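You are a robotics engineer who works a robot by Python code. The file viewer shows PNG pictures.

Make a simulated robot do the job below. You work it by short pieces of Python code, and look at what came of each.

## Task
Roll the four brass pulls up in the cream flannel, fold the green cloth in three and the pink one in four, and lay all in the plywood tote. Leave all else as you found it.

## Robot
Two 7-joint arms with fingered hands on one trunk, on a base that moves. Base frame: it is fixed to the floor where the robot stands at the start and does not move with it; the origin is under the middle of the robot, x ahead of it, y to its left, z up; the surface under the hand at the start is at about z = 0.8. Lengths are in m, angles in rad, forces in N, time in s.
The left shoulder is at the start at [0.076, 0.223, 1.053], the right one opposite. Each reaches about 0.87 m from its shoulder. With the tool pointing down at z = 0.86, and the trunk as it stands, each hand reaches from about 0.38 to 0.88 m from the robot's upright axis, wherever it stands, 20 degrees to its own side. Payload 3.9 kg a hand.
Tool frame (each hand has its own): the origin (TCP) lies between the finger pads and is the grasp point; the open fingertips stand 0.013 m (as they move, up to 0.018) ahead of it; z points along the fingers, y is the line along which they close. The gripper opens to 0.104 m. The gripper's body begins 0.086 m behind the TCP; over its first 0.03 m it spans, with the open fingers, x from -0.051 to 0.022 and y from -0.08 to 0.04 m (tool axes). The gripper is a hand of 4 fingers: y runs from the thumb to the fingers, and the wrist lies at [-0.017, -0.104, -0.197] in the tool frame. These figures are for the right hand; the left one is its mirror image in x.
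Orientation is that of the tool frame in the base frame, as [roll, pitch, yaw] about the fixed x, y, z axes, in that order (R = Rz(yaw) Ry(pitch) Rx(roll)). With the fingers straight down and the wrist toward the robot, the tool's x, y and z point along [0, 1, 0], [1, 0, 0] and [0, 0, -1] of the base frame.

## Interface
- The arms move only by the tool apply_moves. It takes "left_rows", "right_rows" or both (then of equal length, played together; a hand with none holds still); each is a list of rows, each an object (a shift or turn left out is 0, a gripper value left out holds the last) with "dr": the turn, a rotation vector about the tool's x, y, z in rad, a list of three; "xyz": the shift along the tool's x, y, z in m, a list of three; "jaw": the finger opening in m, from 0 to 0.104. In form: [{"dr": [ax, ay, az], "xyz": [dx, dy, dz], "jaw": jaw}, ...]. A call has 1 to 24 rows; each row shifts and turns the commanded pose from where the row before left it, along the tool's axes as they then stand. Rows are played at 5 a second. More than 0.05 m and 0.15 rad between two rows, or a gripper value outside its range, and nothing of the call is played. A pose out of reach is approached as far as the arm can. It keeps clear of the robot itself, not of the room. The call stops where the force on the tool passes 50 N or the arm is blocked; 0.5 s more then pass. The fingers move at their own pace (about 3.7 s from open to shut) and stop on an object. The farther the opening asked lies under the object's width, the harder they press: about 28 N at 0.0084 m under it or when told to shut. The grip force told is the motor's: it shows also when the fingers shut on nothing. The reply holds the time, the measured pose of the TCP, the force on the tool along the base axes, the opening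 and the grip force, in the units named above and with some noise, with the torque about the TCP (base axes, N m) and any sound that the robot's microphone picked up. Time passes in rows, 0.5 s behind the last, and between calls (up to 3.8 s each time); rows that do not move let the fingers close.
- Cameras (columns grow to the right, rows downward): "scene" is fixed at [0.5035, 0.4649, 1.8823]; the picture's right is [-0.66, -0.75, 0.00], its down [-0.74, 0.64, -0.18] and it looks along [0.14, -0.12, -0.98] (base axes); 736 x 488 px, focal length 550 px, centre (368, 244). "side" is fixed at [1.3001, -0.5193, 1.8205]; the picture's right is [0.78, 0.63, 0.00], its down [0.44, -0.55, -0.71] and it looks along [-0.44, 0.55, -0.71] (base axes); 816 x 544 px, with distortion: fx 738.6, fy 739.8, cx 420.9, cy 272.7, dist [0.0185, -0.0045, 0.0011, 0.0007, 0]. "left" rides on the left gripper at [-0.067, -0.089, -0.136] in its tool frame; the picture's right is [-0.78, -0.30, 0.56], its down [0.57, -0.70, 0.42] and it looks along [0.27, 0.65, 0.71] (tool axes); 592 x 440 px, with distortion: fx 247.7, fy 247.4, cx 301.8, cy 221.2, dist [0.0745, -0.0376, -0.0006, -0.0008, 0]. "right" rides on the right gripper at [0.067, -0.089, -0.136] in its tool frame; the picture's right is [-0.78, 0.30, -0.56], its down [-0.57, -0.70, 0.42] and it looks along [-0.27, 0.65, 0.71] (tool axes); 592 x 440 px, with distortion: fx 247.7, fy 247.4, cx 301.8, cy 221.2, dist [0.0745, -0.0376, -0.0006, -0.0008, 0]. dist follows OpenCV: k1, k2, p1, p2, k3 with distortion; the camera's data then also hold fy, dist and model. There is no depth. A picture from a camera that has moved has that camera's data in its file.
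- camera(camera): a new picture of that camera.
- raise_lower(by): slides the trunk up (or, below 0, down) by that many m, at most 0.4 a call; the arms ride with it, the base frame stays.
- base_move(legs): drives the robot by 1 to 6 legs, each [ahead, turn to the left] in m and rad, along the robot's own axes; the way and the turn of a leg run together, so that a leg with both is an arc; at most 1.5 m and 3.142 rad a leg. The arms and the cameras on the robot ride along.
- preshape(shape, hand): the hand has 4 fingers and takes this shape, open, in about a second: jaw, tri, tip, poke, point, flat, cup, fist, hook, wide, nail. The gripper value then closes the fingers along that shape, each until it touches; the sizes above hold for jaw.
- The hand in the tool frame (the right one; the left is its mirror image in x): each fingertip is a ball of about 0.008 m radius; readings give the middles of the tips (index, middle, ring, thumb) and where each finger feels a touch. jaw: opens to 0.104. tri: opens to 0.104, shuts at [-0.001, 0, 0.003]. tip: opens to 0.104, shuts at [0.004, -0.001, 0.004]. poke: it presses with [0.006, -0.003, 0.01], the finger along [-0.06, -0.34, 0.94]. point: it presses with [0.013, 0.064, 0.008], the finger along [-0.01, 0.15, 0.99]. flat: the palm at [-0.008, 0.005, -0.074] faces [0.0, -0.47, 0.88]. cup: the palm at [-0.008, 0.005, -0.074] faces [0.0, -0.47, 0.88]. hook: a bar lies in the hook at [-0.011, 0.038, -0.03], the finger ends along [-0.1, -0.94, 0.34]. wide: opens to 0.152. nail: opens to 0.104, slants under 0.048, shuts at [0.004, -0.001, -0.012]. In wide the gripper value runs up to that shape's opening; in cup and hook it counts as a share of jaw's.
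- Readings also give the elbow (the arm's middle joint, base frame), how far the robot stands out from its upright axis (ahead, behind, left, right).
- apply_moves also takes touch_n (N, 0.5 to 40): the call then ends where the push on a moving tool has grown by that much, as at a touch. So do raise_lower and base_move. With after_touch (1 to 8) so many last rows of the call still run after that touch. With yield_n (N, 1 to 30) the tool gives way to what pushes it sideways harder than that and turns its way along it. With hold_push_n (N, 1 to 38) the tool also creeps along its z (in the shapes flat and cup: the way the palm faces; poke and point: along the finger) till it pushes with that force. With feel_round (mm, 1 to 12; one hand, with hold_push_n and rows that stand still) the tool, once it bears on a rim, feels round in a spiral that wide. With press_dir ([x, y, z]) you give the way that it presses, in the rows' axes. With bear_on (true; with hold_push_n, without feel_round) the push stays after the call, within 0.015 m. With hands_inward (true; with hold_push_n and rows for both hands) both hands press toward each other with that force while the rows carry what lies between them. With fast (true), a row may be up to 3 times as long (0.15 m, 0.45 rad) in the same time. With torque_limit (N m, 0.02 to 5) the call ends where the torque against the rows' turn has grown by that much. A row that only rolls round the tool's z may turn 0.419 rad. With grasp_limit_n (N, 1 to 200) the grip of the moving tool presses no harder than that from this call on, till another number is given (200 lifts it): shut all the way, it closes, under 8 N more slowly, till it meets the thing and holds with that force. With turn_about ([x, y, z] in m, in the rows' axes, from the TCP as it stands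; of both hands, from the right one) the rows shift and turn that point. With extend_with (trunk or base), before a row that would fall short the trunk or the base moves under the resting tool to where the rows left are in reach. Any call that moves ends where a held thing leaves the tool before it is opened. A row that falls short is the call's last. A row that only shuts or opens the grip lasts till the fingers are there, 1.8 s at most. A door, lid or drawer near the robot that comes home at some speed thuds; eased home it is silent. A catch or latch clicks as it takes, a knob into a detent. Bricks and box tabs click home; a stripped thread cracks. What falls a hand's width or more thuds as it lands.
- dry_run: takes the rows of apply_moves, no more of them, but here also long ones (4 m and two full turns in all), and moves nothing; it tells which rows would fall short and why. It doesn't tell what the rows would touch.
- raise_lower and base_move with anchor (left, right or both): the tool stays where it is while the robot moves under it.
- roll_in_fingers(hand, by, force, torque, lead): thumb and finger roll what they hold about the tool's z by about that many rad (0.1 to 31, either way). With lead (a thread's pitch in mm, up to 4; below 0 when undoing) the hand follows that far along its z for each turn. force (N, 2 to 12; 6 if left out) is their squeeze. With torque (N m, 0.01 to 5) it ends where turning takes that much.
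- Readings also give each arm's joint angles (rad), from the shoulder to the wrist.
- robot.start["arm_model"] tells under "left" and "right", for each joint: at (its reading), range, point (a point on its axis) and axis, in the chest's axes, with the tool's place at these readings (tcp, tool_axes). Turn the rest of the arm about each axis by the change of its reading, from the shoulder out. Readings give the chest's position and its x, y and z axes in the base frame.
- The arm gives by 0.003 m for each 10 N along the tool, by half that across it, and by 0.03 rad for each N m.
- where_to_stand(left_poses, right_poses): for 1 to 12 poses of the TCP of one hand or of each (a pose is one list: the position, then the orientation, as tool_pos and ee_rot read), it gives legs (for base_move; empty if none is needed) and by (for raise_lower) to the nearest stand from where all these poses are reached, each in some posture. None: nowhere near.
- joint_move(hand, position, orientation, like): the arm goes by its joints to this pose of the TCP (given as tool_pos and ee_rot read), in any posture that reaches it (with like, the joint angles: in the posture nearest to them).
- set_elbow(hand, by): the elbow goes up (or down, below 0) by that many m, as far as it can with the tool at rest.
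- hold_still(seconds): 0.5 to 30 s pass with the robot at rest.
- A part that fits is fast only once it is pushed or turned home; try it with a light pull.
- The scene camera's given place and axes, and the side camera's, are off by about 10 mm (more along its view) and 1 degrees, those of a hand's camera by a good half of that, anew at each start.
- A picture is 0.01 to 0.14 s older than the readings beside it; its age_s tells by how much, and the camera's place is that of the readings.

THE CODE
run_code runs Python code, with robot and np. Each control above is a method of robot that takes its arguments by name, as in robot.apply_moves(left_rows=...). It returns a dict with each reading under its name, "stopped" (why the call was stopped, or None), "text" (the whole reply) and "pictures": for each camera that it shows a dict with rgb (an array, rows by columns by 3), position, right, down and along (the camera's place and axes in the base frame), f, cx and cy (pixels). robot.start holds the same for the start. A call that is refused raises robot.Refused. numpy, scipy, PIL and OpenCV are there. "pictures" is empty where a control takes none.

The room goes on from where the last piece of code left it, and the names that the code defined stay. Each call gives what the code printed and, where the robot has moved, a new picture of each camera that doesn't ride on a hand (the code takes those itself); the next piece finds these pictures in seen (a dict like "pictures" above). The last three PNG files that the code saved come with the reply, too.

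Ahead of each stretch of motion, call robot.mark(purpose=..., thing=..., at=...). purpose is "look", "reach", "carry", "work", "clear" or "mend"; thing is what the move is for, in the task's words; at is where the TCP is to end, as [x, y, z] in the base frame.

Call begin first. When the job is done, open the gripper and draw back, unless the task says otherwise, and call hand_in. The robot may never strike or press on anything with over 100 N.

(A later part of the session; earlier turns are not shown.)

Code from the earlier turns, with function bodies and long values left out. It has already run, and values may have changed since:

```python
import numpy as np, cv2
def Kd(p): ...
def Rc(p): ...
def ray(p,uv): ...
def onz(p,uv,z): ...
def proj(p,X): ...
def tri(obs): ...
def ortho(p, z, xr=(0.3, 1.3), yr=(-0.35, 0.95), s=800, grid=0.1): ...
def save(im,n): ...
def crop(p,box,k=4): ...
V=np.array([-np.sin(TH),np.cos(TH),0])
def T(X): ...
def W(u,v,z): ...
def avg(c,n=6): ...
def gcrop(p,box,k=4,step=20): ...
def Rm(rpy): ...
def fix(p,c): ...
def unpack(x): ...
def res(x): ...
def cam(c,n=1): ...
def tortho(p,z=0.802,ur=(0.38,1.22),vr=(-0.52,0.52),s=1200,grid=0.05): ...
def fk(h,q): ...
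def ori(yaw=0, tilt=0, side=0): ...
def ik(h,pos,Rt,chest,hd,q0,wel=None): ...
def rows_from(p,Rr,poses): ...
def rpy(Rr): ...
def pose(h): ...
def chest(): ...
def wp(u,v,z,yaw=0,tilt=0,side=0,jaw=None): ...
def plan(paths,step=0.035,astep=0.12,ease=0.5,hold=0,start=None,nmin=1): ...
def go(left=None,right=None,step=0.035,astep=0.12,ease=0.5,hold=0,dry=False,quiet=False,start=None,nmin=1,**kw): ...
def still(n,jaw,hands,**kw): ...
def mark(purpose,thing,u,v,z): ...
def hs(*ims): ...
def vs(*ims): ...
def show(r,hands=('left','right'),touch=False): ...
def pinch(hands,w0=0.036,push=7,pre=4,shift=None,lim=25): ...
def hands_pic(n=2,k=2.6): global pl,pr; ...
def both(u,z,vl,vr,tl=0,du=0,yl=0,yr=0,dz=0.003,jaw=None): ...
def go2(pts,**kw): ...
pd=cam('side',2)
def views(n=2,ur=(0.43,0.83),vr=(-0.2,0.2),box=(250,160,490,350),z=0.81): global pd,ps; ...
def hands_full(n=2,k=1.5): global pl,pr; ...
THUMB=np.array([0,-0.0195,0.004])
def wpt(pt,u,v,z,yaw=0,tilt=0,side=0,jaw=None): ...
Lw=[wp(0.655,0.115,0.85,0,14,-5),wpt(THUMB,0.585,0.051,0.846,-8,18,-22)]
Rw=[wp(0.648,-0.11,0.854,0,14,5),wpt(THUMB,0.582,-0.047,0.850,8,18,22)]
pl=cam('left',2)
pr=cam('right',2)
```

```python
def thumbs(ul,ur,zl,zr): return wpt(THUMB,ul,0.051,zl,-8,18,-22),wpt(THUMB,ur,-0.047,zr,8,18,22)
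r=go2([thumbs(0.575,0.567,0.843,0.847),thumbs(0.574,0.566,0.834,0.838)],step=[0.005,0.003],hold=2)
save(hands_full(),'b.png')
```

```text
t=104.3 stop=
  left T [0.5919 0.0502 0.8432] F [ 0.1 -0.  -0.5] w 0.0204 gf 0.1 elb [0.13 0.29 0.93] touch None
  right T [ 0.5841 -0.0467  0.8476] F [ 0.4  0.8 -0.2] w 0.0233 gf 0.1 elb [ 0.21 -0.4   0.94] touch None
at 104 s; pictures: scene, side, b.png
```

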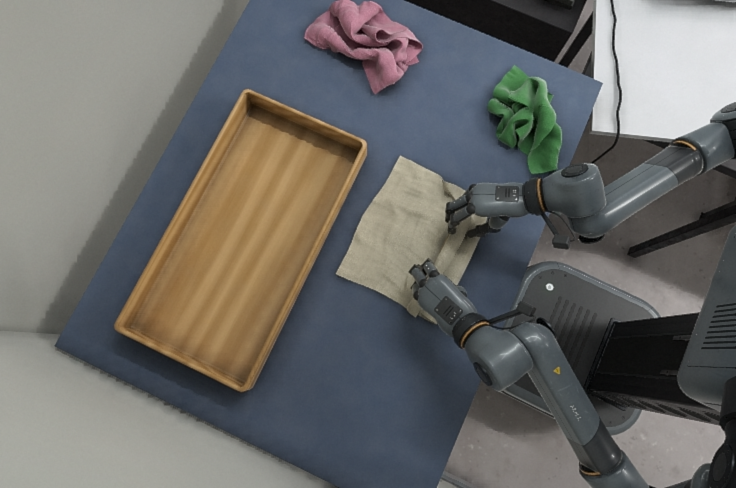

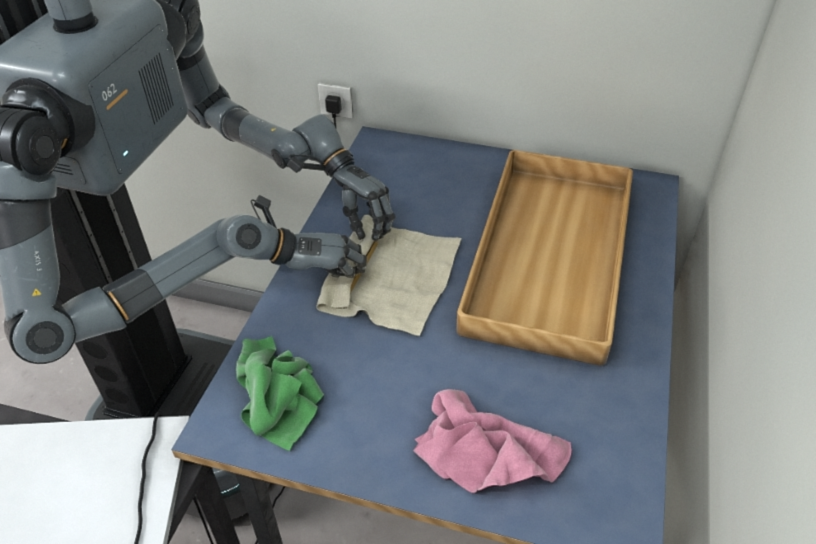

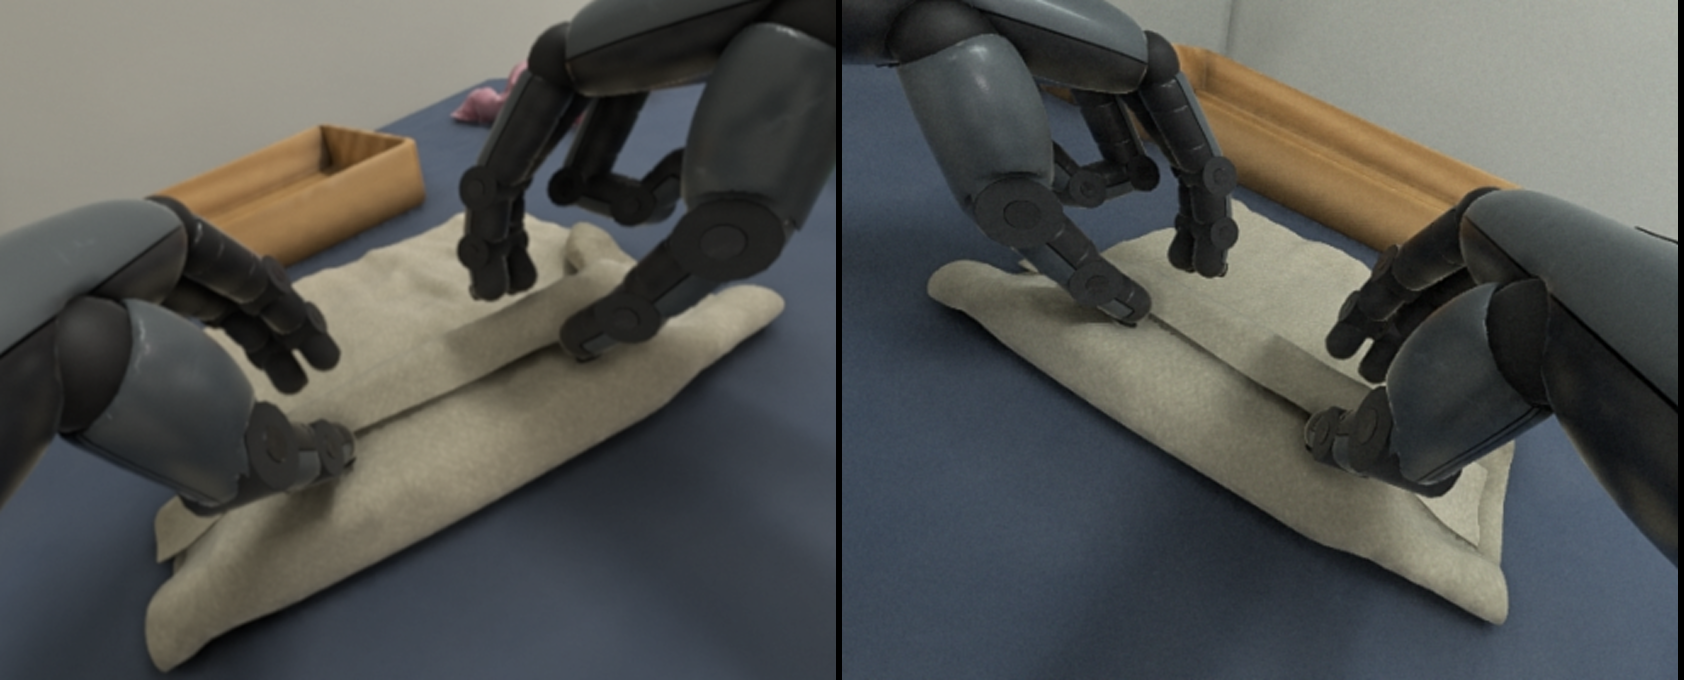

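```python
r=go2([thumbs(0.575,0.567,0.832,0.836),thumbs(0.595,0.589,0.832,0.836)],step=[0.002,0.005],hold=1,ease=0.3)
save(hands_full(),'b.png')
```

```text
t=106.1 stop=
  left T [0.6118 0.0501 0.8419] F [-0.3  0.2  0. ] w 0.0204 gf 0.0 elb [0.15 0.28 0.92] touch None
  right T [ 0.6054 -0.046   0.8456] F [0.2 0.6 0.2] w 0.0241 gf 0.0 elb [ 0.22 -0.4   0.94] touch None
at 106 s; pictures: scene, side, b.png
```

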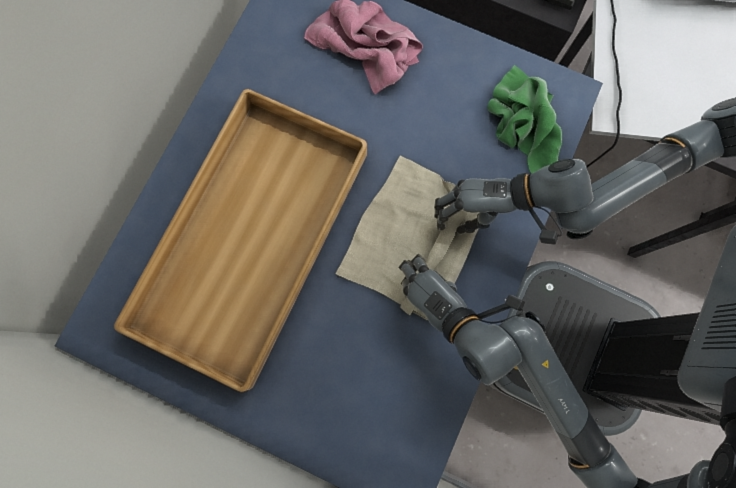

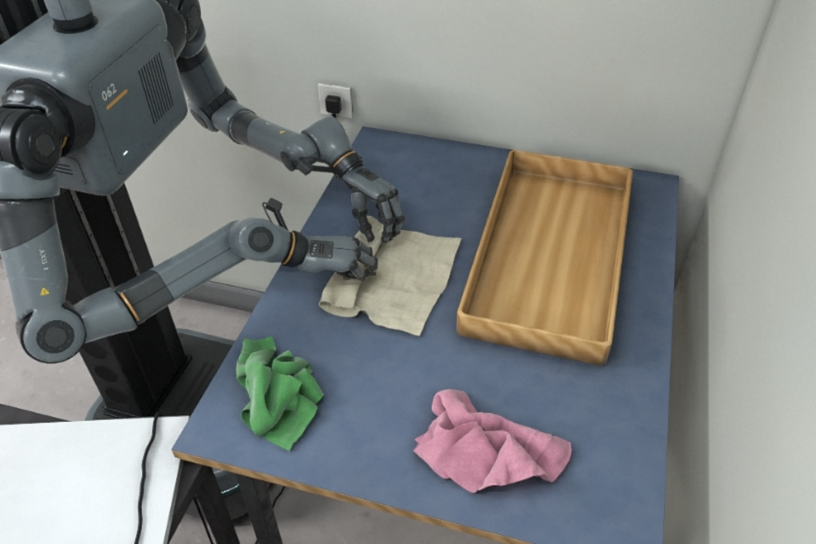

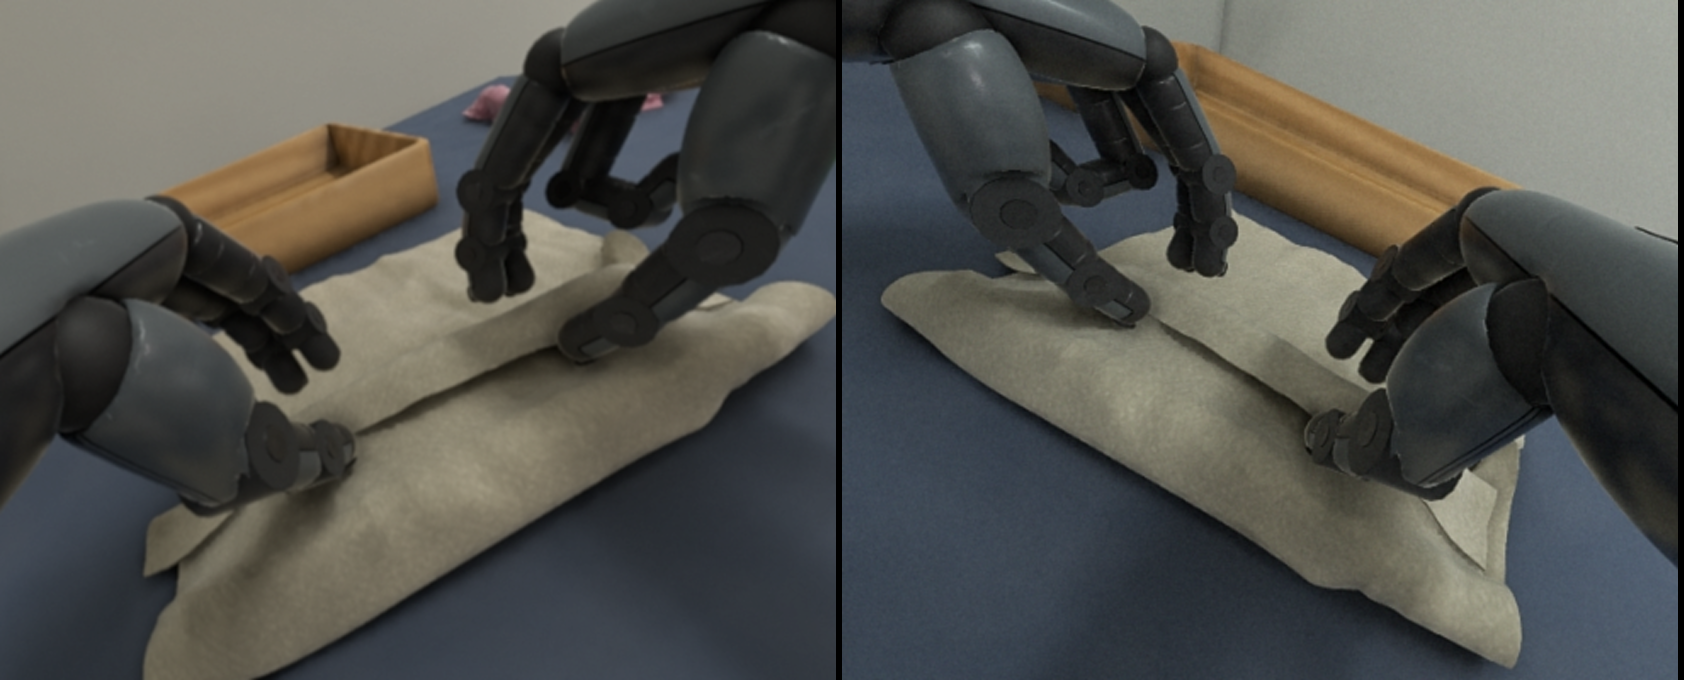

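```python
r=go2([thumbs(0.607,0.603,0.832,0.836),thumbs(0.619,0.615,0.827,0.831)],step=0.005,hold=1,ease=0.3)
save(hands_full(),'b.png'); save(views(box=(280,180,450,340)),'a.png')
```

```text
t=108.2 stop=
  left T [0.6365 0.0504 0.8384] F [-0.7  0.1  2.4] w 0.0215 gf 0.2 elb [0.17 0.28 0.92] touch None
  right T [ 0.6319 -0.0459  0.8423] F [-0.6  0.1  3.9] w 0.0218 gf 0.1 elb [ 0.24 -0.39  0.94] touch None
at 108 s; pictures: scene, side, b.png, a.png
```

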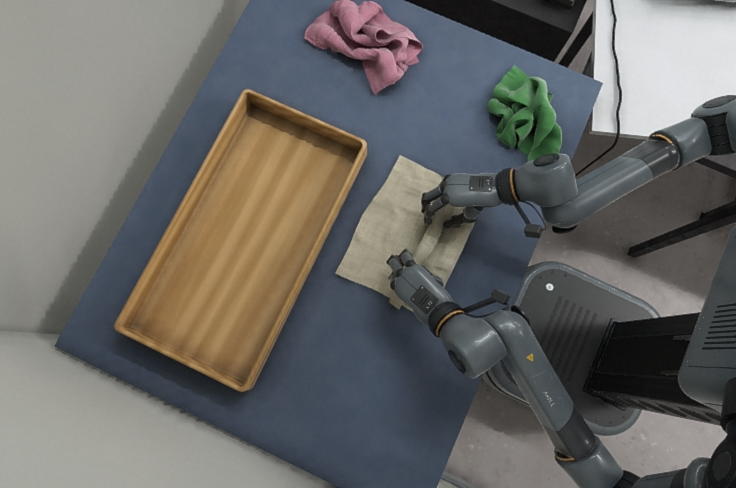

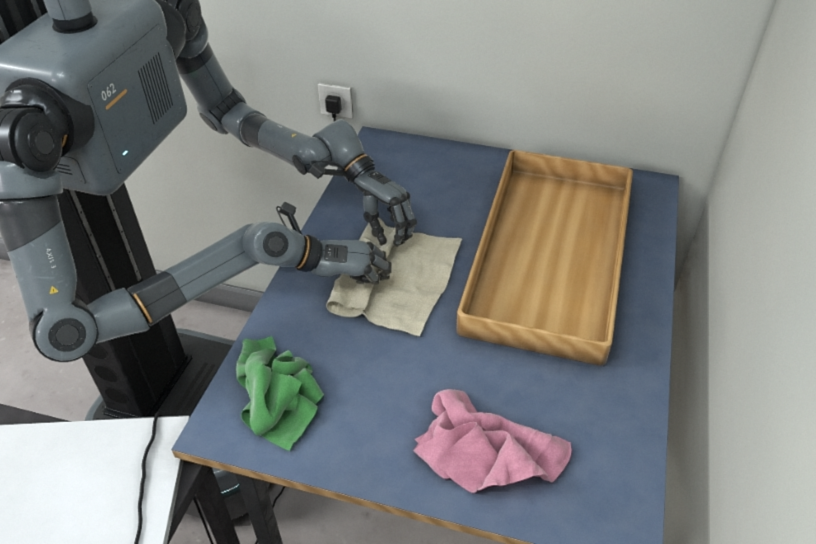

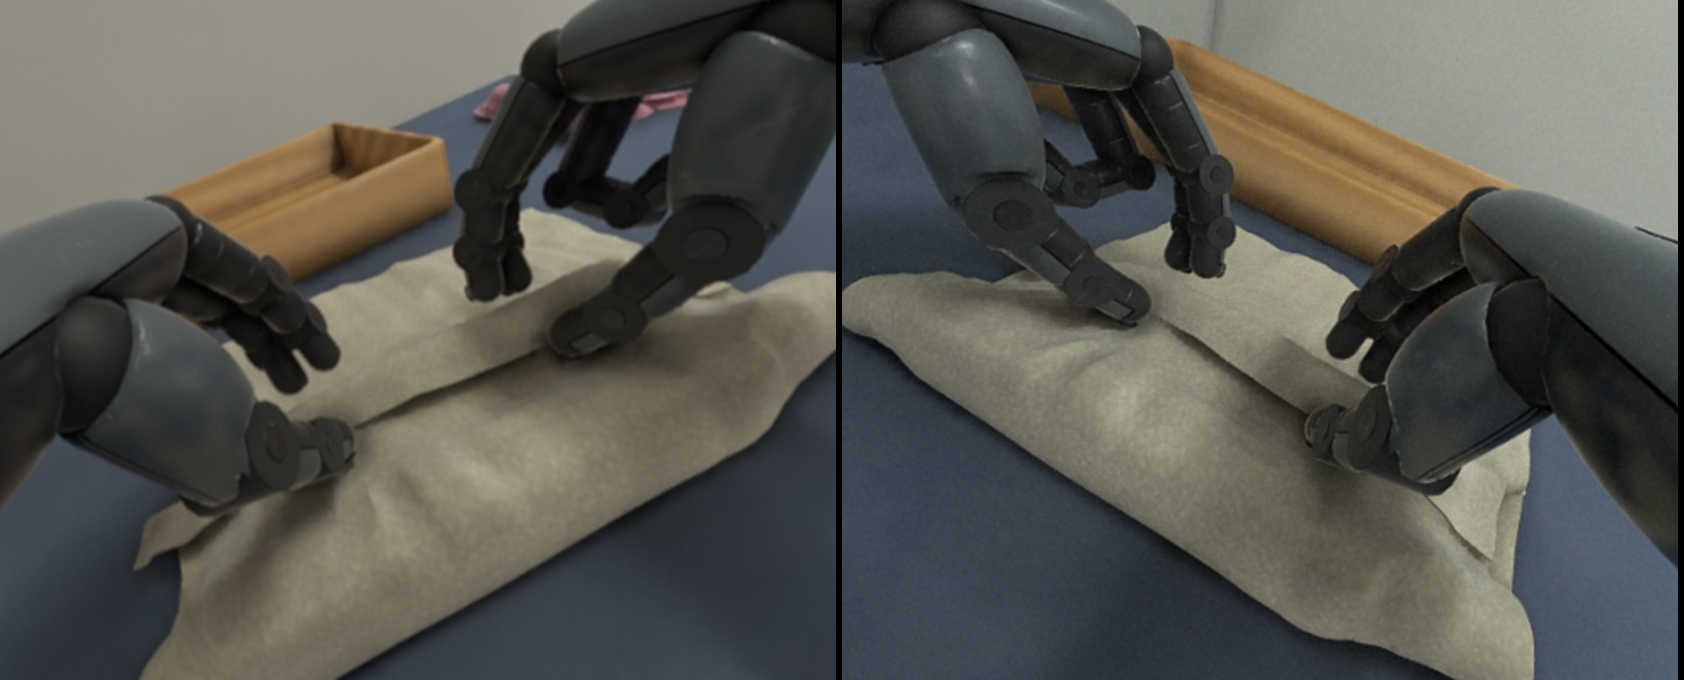

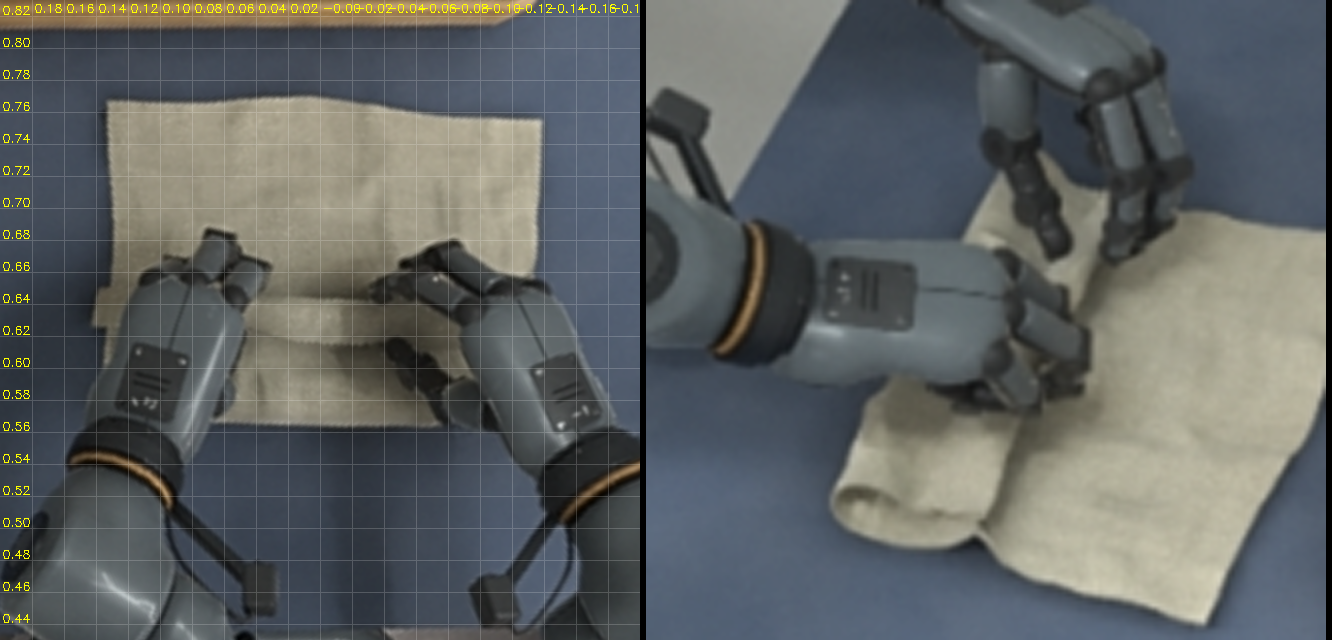

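```python
r=go2([thumbs(0.620,0.616,0.8328,0.8368),thumbs(0.634,0.630,0.831,0.835),thumbs(0.650,0.646,0.823,0.827)],step=[0.003,0.006,0.006],hold=1,ease=0.3)
save(hands_full(),'b.png'); save(views(box=(280,180,450,340)),'a.png')
```

```text
t=110.3 stop=
  left T [0.6673 0.0497 0.8299] F [-0.3  0.1 -0.4] w 0.0226 gf 0.0 elb [0.2  0.28 0.92] touch None
  right T [ 0.6643 -0.0463  0.8347] F [0.4 0.5 0.6] w 0.0229 gf 0.1 elb [ 0.27 -0.39  0.95] touch None
at 110 s; pictures: scene, side, b.png, a.png
```

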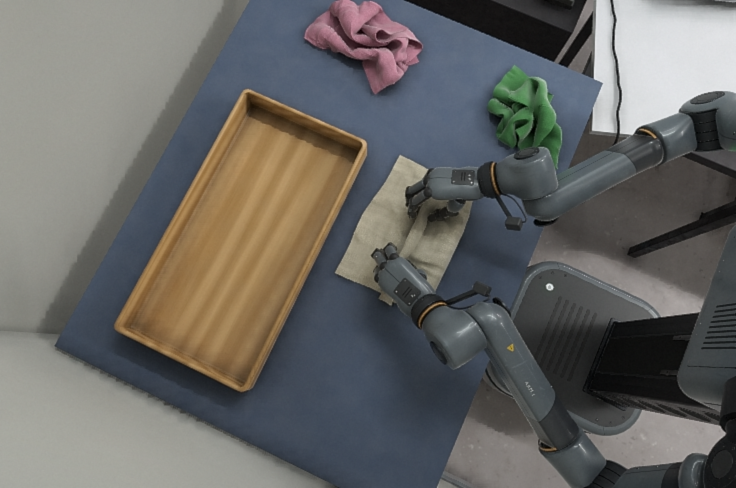

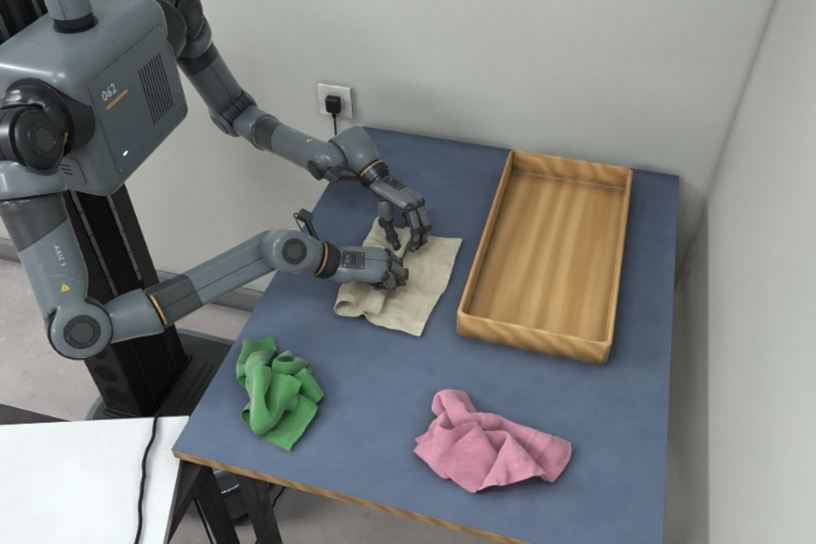

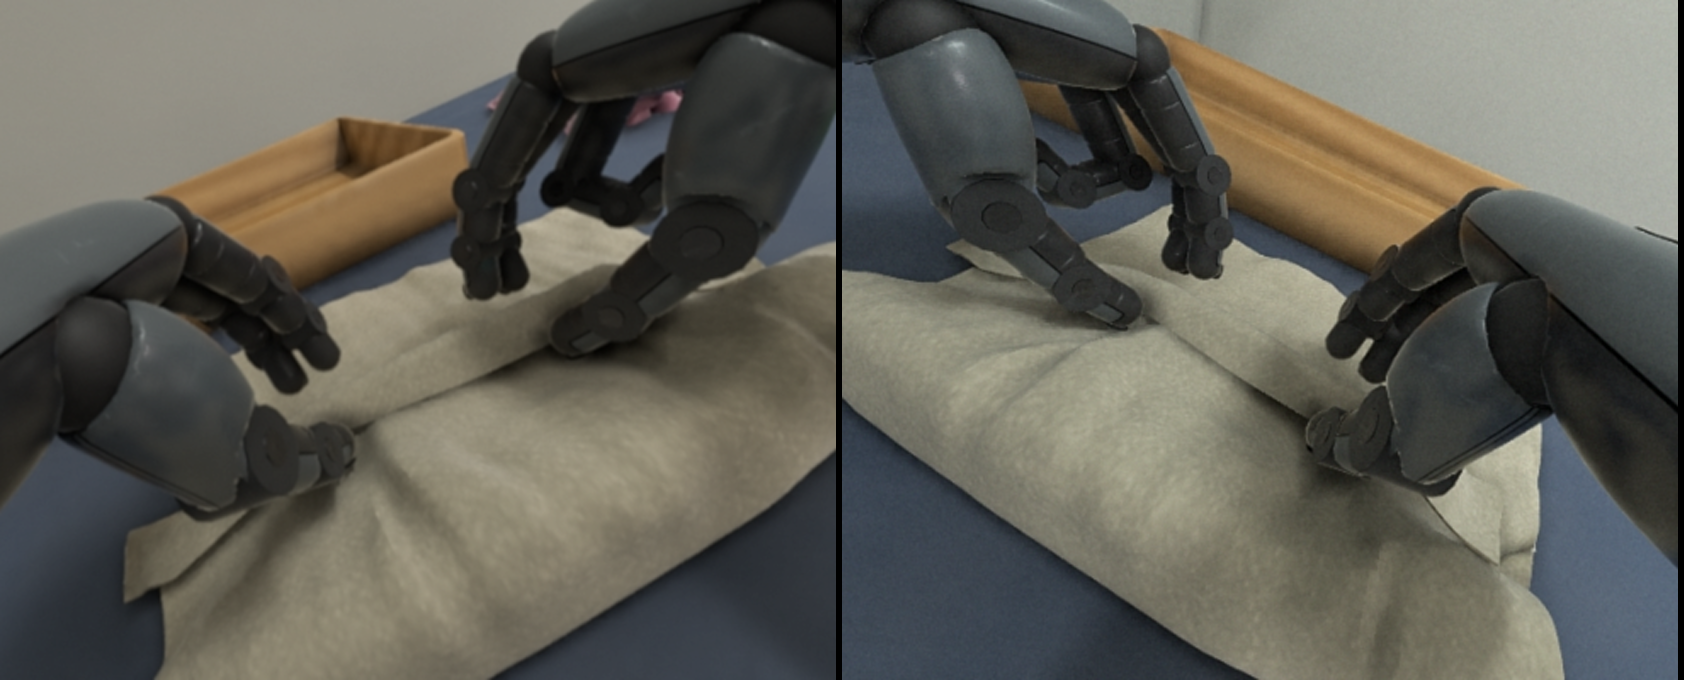

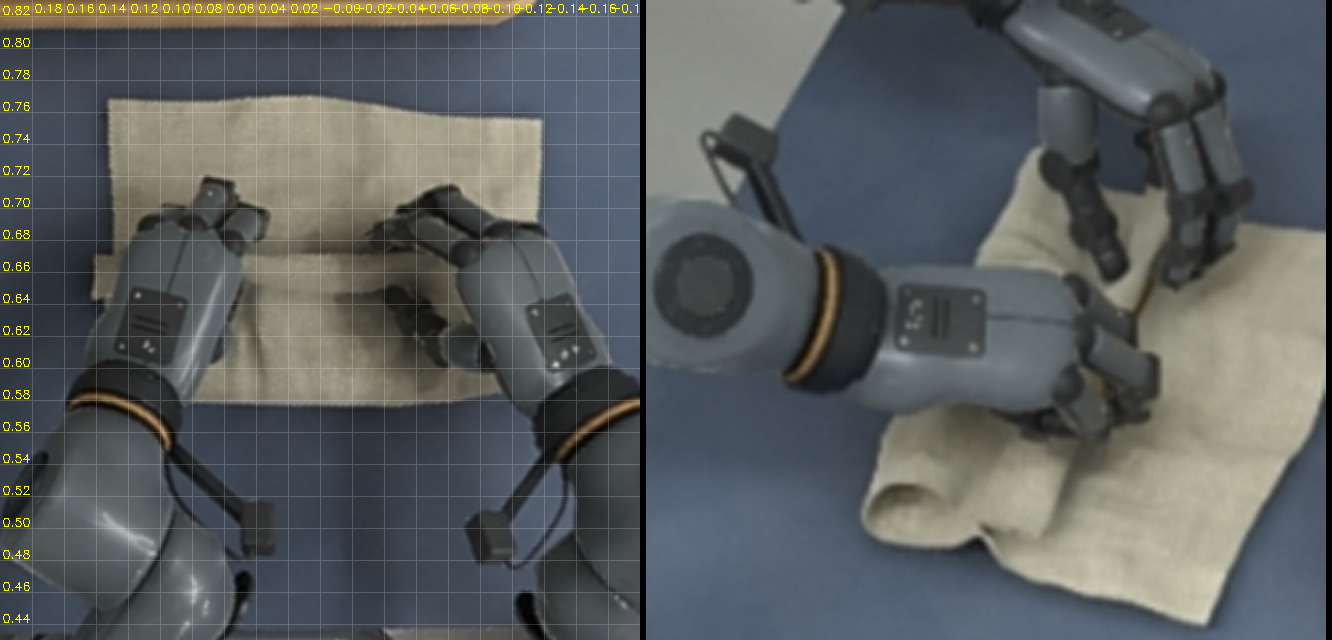

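```python
mark('mend','cream flannel',0.66,0.12,0.87)
r=go(left=[wp(0.667,0.055,0.855,-8,16,-20),wp(0.665,0.125,0.875,0,0,0)],right=[wp(0.664,-0.051,0.859,8,16,20),wp(0.665,-0.115,0.878,0,0,0)],step=[0.012,0.025])
save(hands_full(3),'b.png'); save(views(3,box=(280,180,450,340)),'a.png')
```

```text
t=112.4 stop=
  left T [0.6657 0.126  0.8753] F [-0.3 -0.1  0. ] w 0.0226 gf 0.0 elb [0.27 0.3  0.94] touch None
  right T [ 0.6651 -0.1142  0.8775] F [-0.4  0.2 -0.4] w 0.0233 gf 0.1 elb [ 0.34 -0.39  0.99] touch None
at 113 s; pictures: scene, side, b.png, a.png
```

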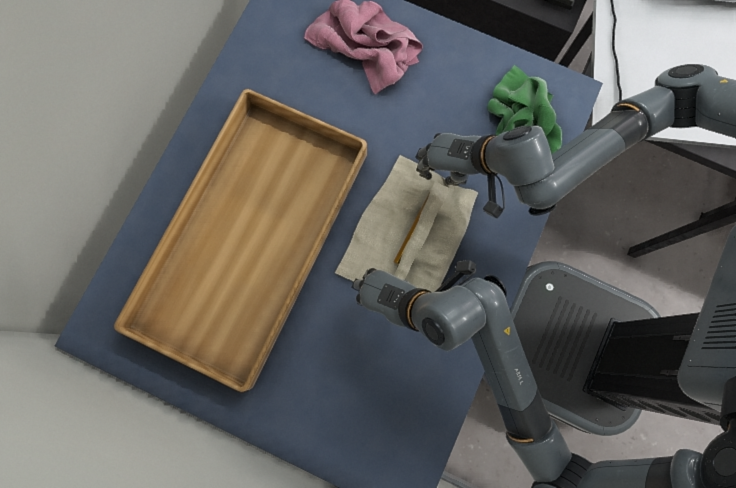

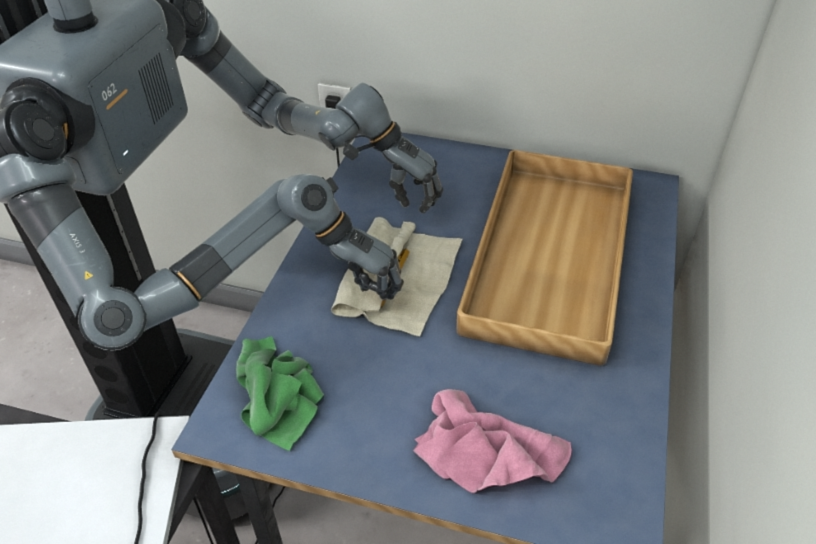

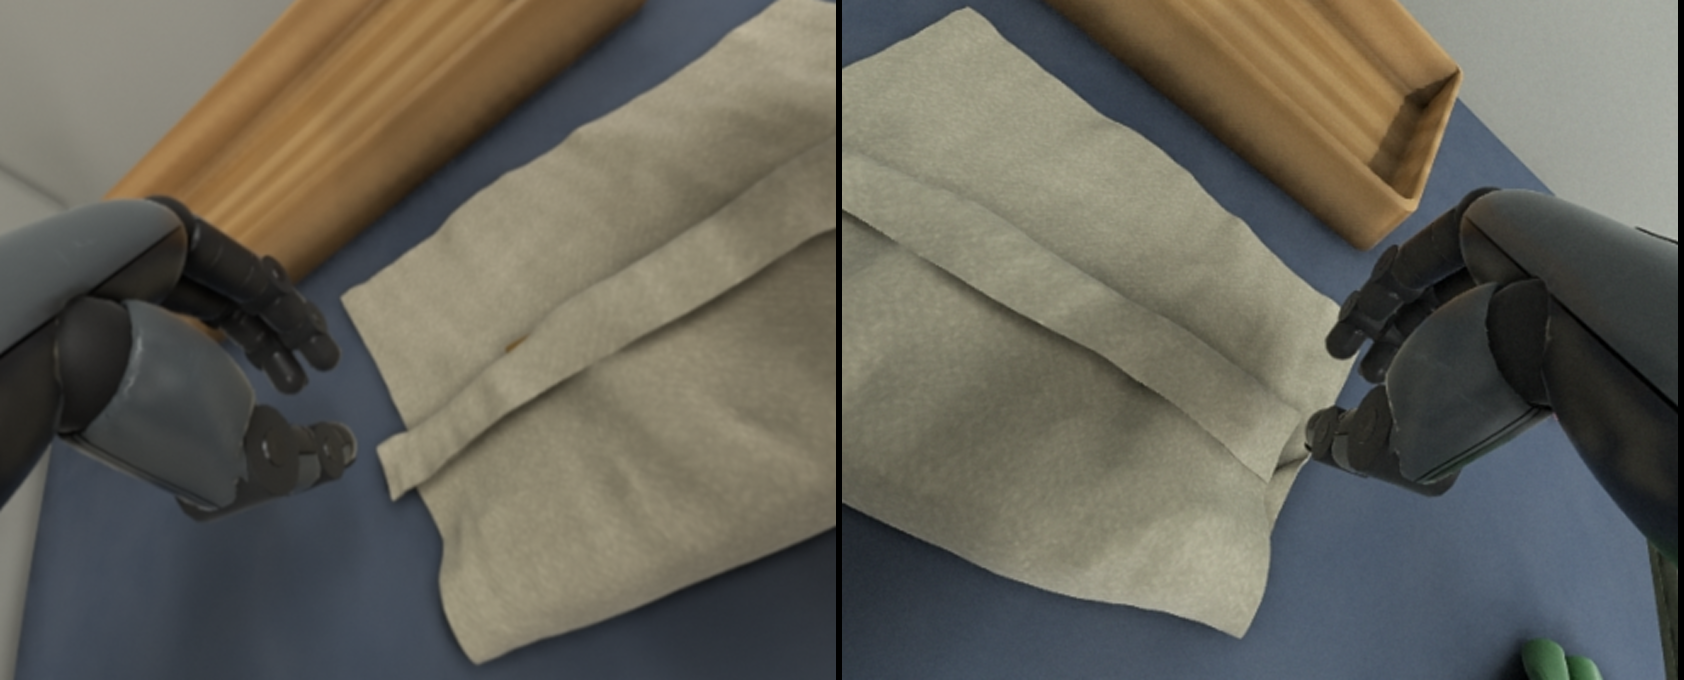

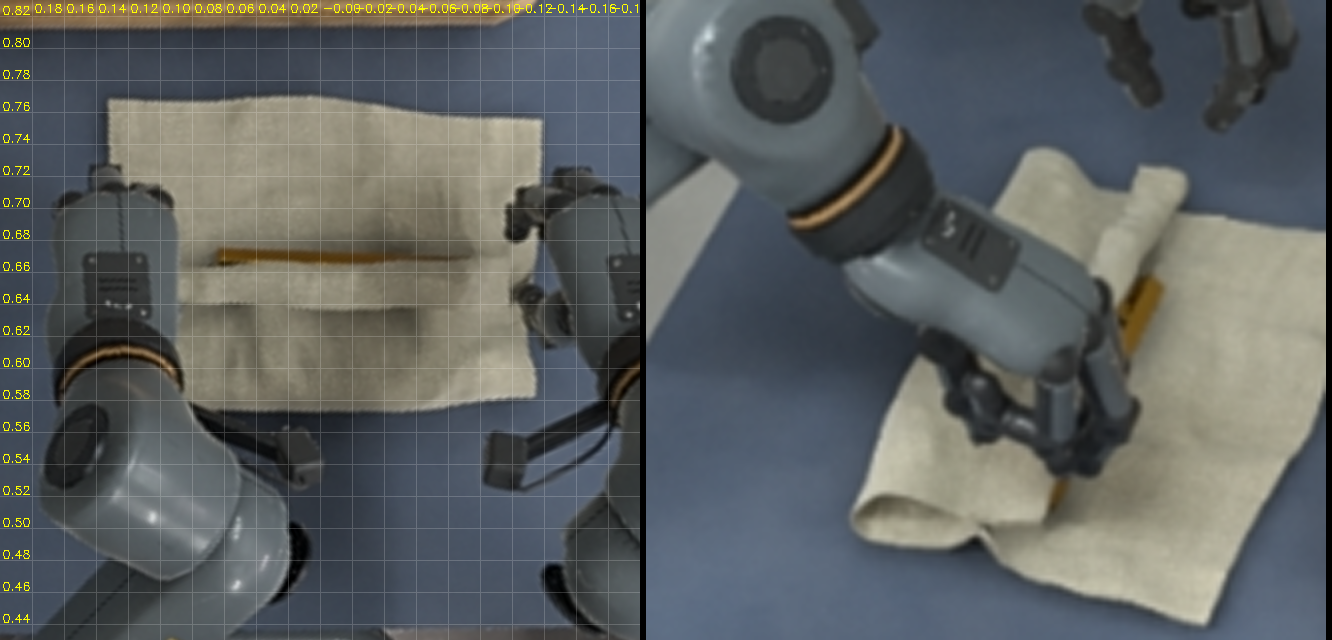

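```python
def fixT(p):  # fixed cameras -> the hands' present frame
    q=dict(p); q['position']=p['position']+DRIFT; return q
DRIFT=W(0.003,-0.006,0)
print(T(tri([(pl,(331,334)),(fixT(pd),(403.2,221.5))])[0]),T(tri([(pl,(322,303)),(fixT(pd),(415,224))])[0]))
save(gcrop(pd,(320,200,440,330),8,10),'b.png')
save(vs(tortho(pl,0.815,(0.56,0.70),(-0.14,0.16),4000,0.01),tortho(pr,0.812,(0.56,0.70),(-0.14,0.16),4000,0.01)),'a.png')
```

```text
[0.6401 0.1399 0.8101] [0.6659 0.1379 0.8106]
at 113 s; pictures: b.png, a.png
```

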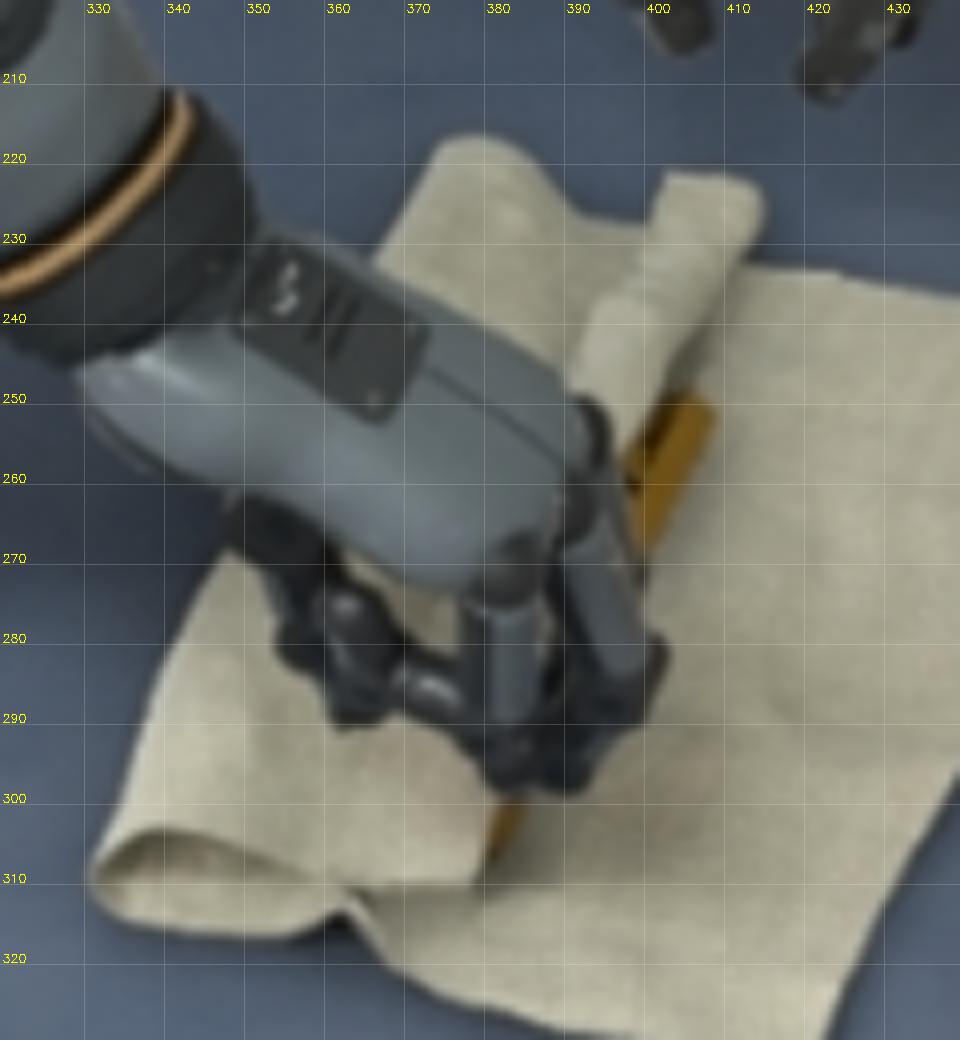

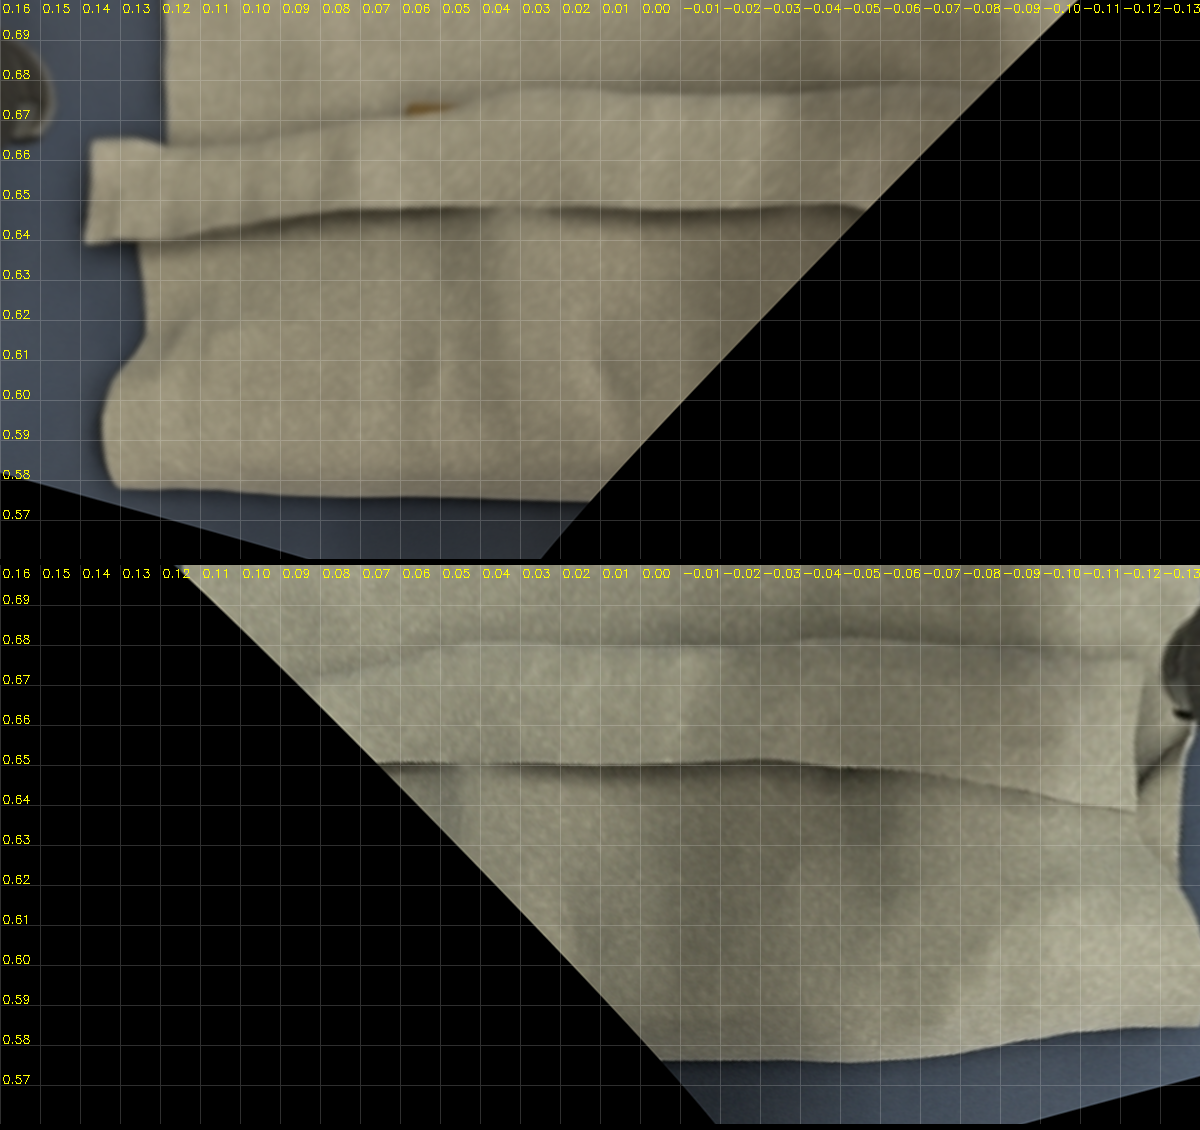

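```python
mark('mend','cream flannel',0.653,0.116,0.815)
r=go(left=[wp(0.654,0.117,0.84,0,0,0,0.030),wp(0.653,0.116,0.8145,0,0)],right=[wp(0.667,-0.111,0.843,0,0),wp(0.667,-0.111,0.8185,0,0)],step=[0.018,0.01])
r=still(2,0.0,('left','right'),grasp_limit_n=20)
r=go(left=wp(0.650,0.116,0.84,0,0),right=wp(0.660,-0.111,0.844,0,0),step=0.01)
save(hands_full(),'b.png'); save(views(box=(280,180,450,340)),'a.png')
```

```text
t=114.4 stop=
  left T [0.6532 0.1157 0.8142] F [0.  0.1 0.1] w 0.0296 gf 0.1 elb [0.25 0.29 0.93] touch None
  right T [ 0.6667 -0.1111  0.818 ] F [ 0.1 -0.3  0.2] w 0.0233 gf 0.0 elb [ 0.33 -0.38  0.97] touch None
t=116.9 stop=
  left T [0.6532 0.1157 0.8147] F [ 0.1 -0.   0.3] w 0.0 gf 19.5 elb [0.25 0.29 0.93] touch None
  right T [ 0.6666 -0.1113  0.8184] F [-0.  -0.1  0.7] w 0.0 gf 11.4 elb [ 0.33 -0.38  0.97] touch None
t=118.2 stop=
  left T [0.6496 0.1163 0.8394] F [0. 0. 0.] w 0.0 gf 19.4 elb [0.25 0.29 0.94] touch None
  right T [ 0.6602 -0.1107  0.844 ] F [ 0.2 -0.5  0.2] w 0.0 gf 17.0 elb [ 0.33 -0.39  0.98] touch None
at 119 s; pictures: scene, side, b.png, a.png
```

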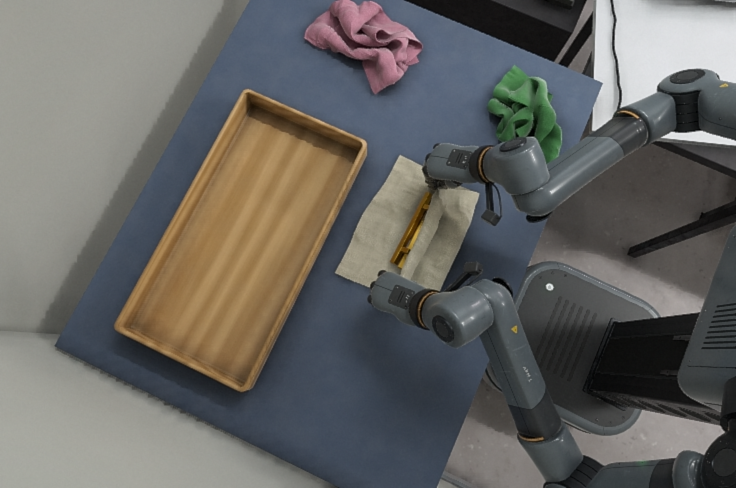

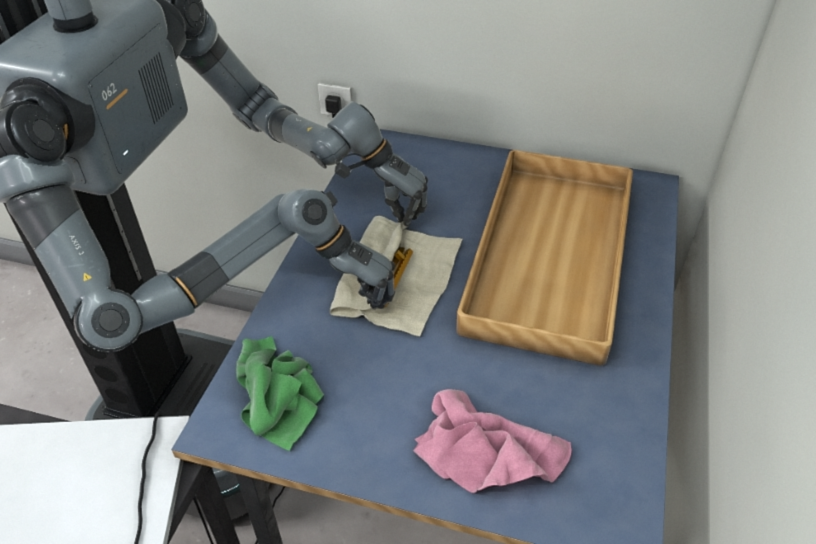

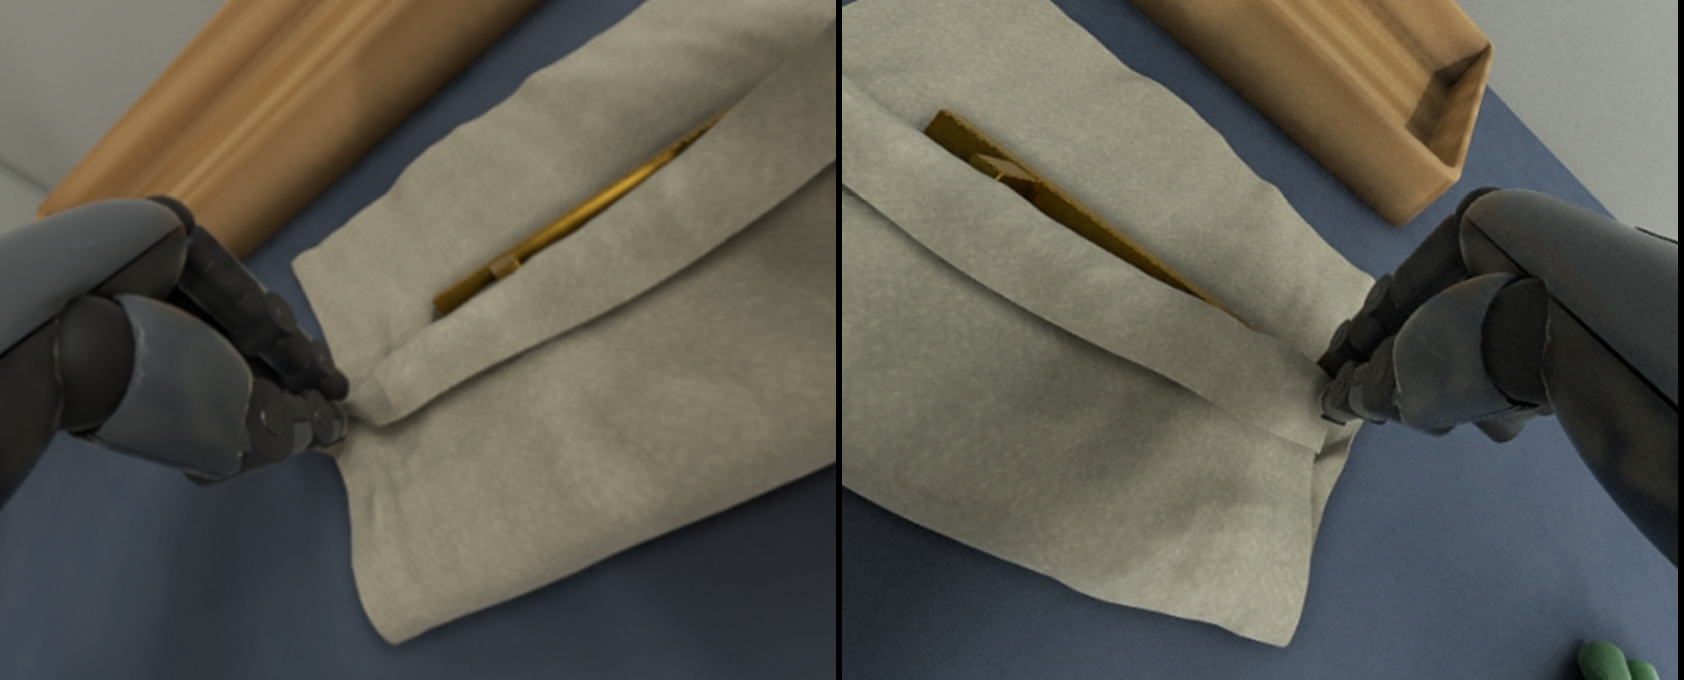

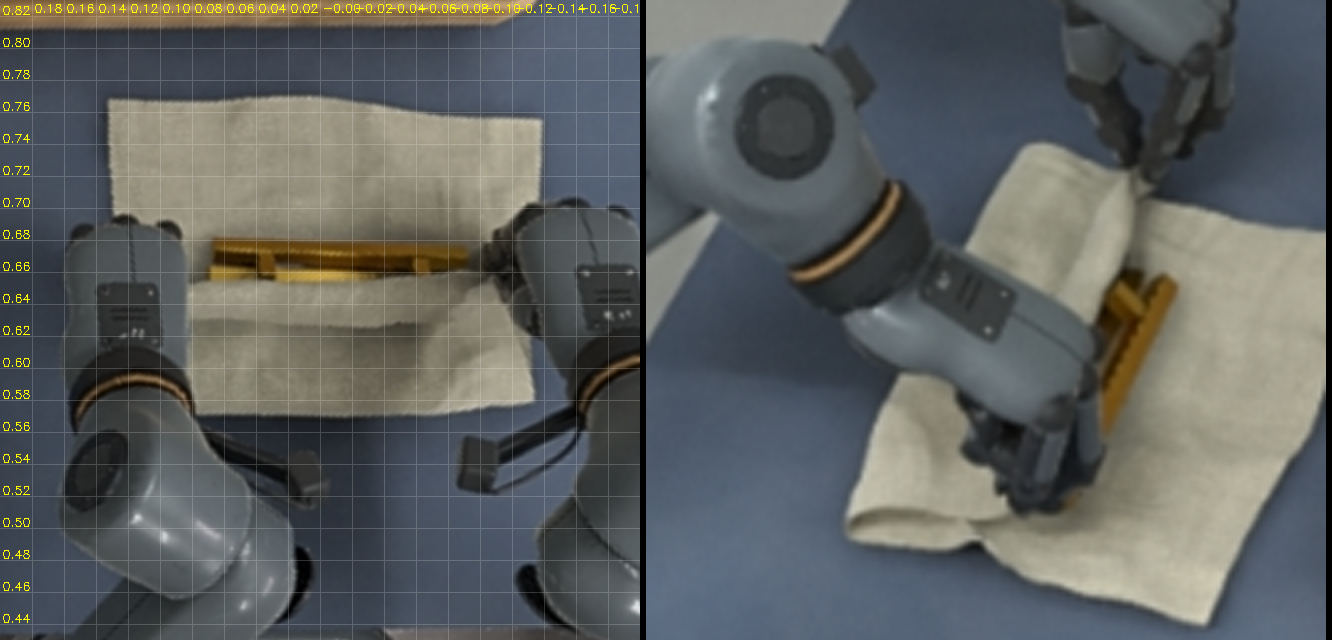

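```python
r=go(left=[wp(0.642,0.118,0.857,0,0),wp(0.630,0.118,0.872,0,0)],right=[wp(0.655,-0.105,0.85,0,0,0,0.045),wp(0.648,-0.095,0.852,0,0)],step=0.008,hold=2)
save(hands_full(),'b.png'); save(views(box=(280,180,450,340)),'a.png')
save(vs(tortho(pl,0.82,(0.56,0.70),(-0.14,0.16),4000,0.01),tortho(pr,0.82,(0.56,0.70),(-0.14,0.16),4000,0.01)),'c.png')
```

```text
t=121.2 stop=
  left T [0.6298 0.118  0.8725] F [-0.  -0.2 -0.1] w 0.0 gf 20.0 elb [0.24 0.3  0.94] touch None
  right T [ 0.6479 -0.0951  0.852 ] F [-0.4 -0.1  0.2] w 0.0448 gf 0.1 elb [ 0.33 -0.38  0.98] touch None
at 121 s; pictures: scene, side, b.png, a.png, c.png
```

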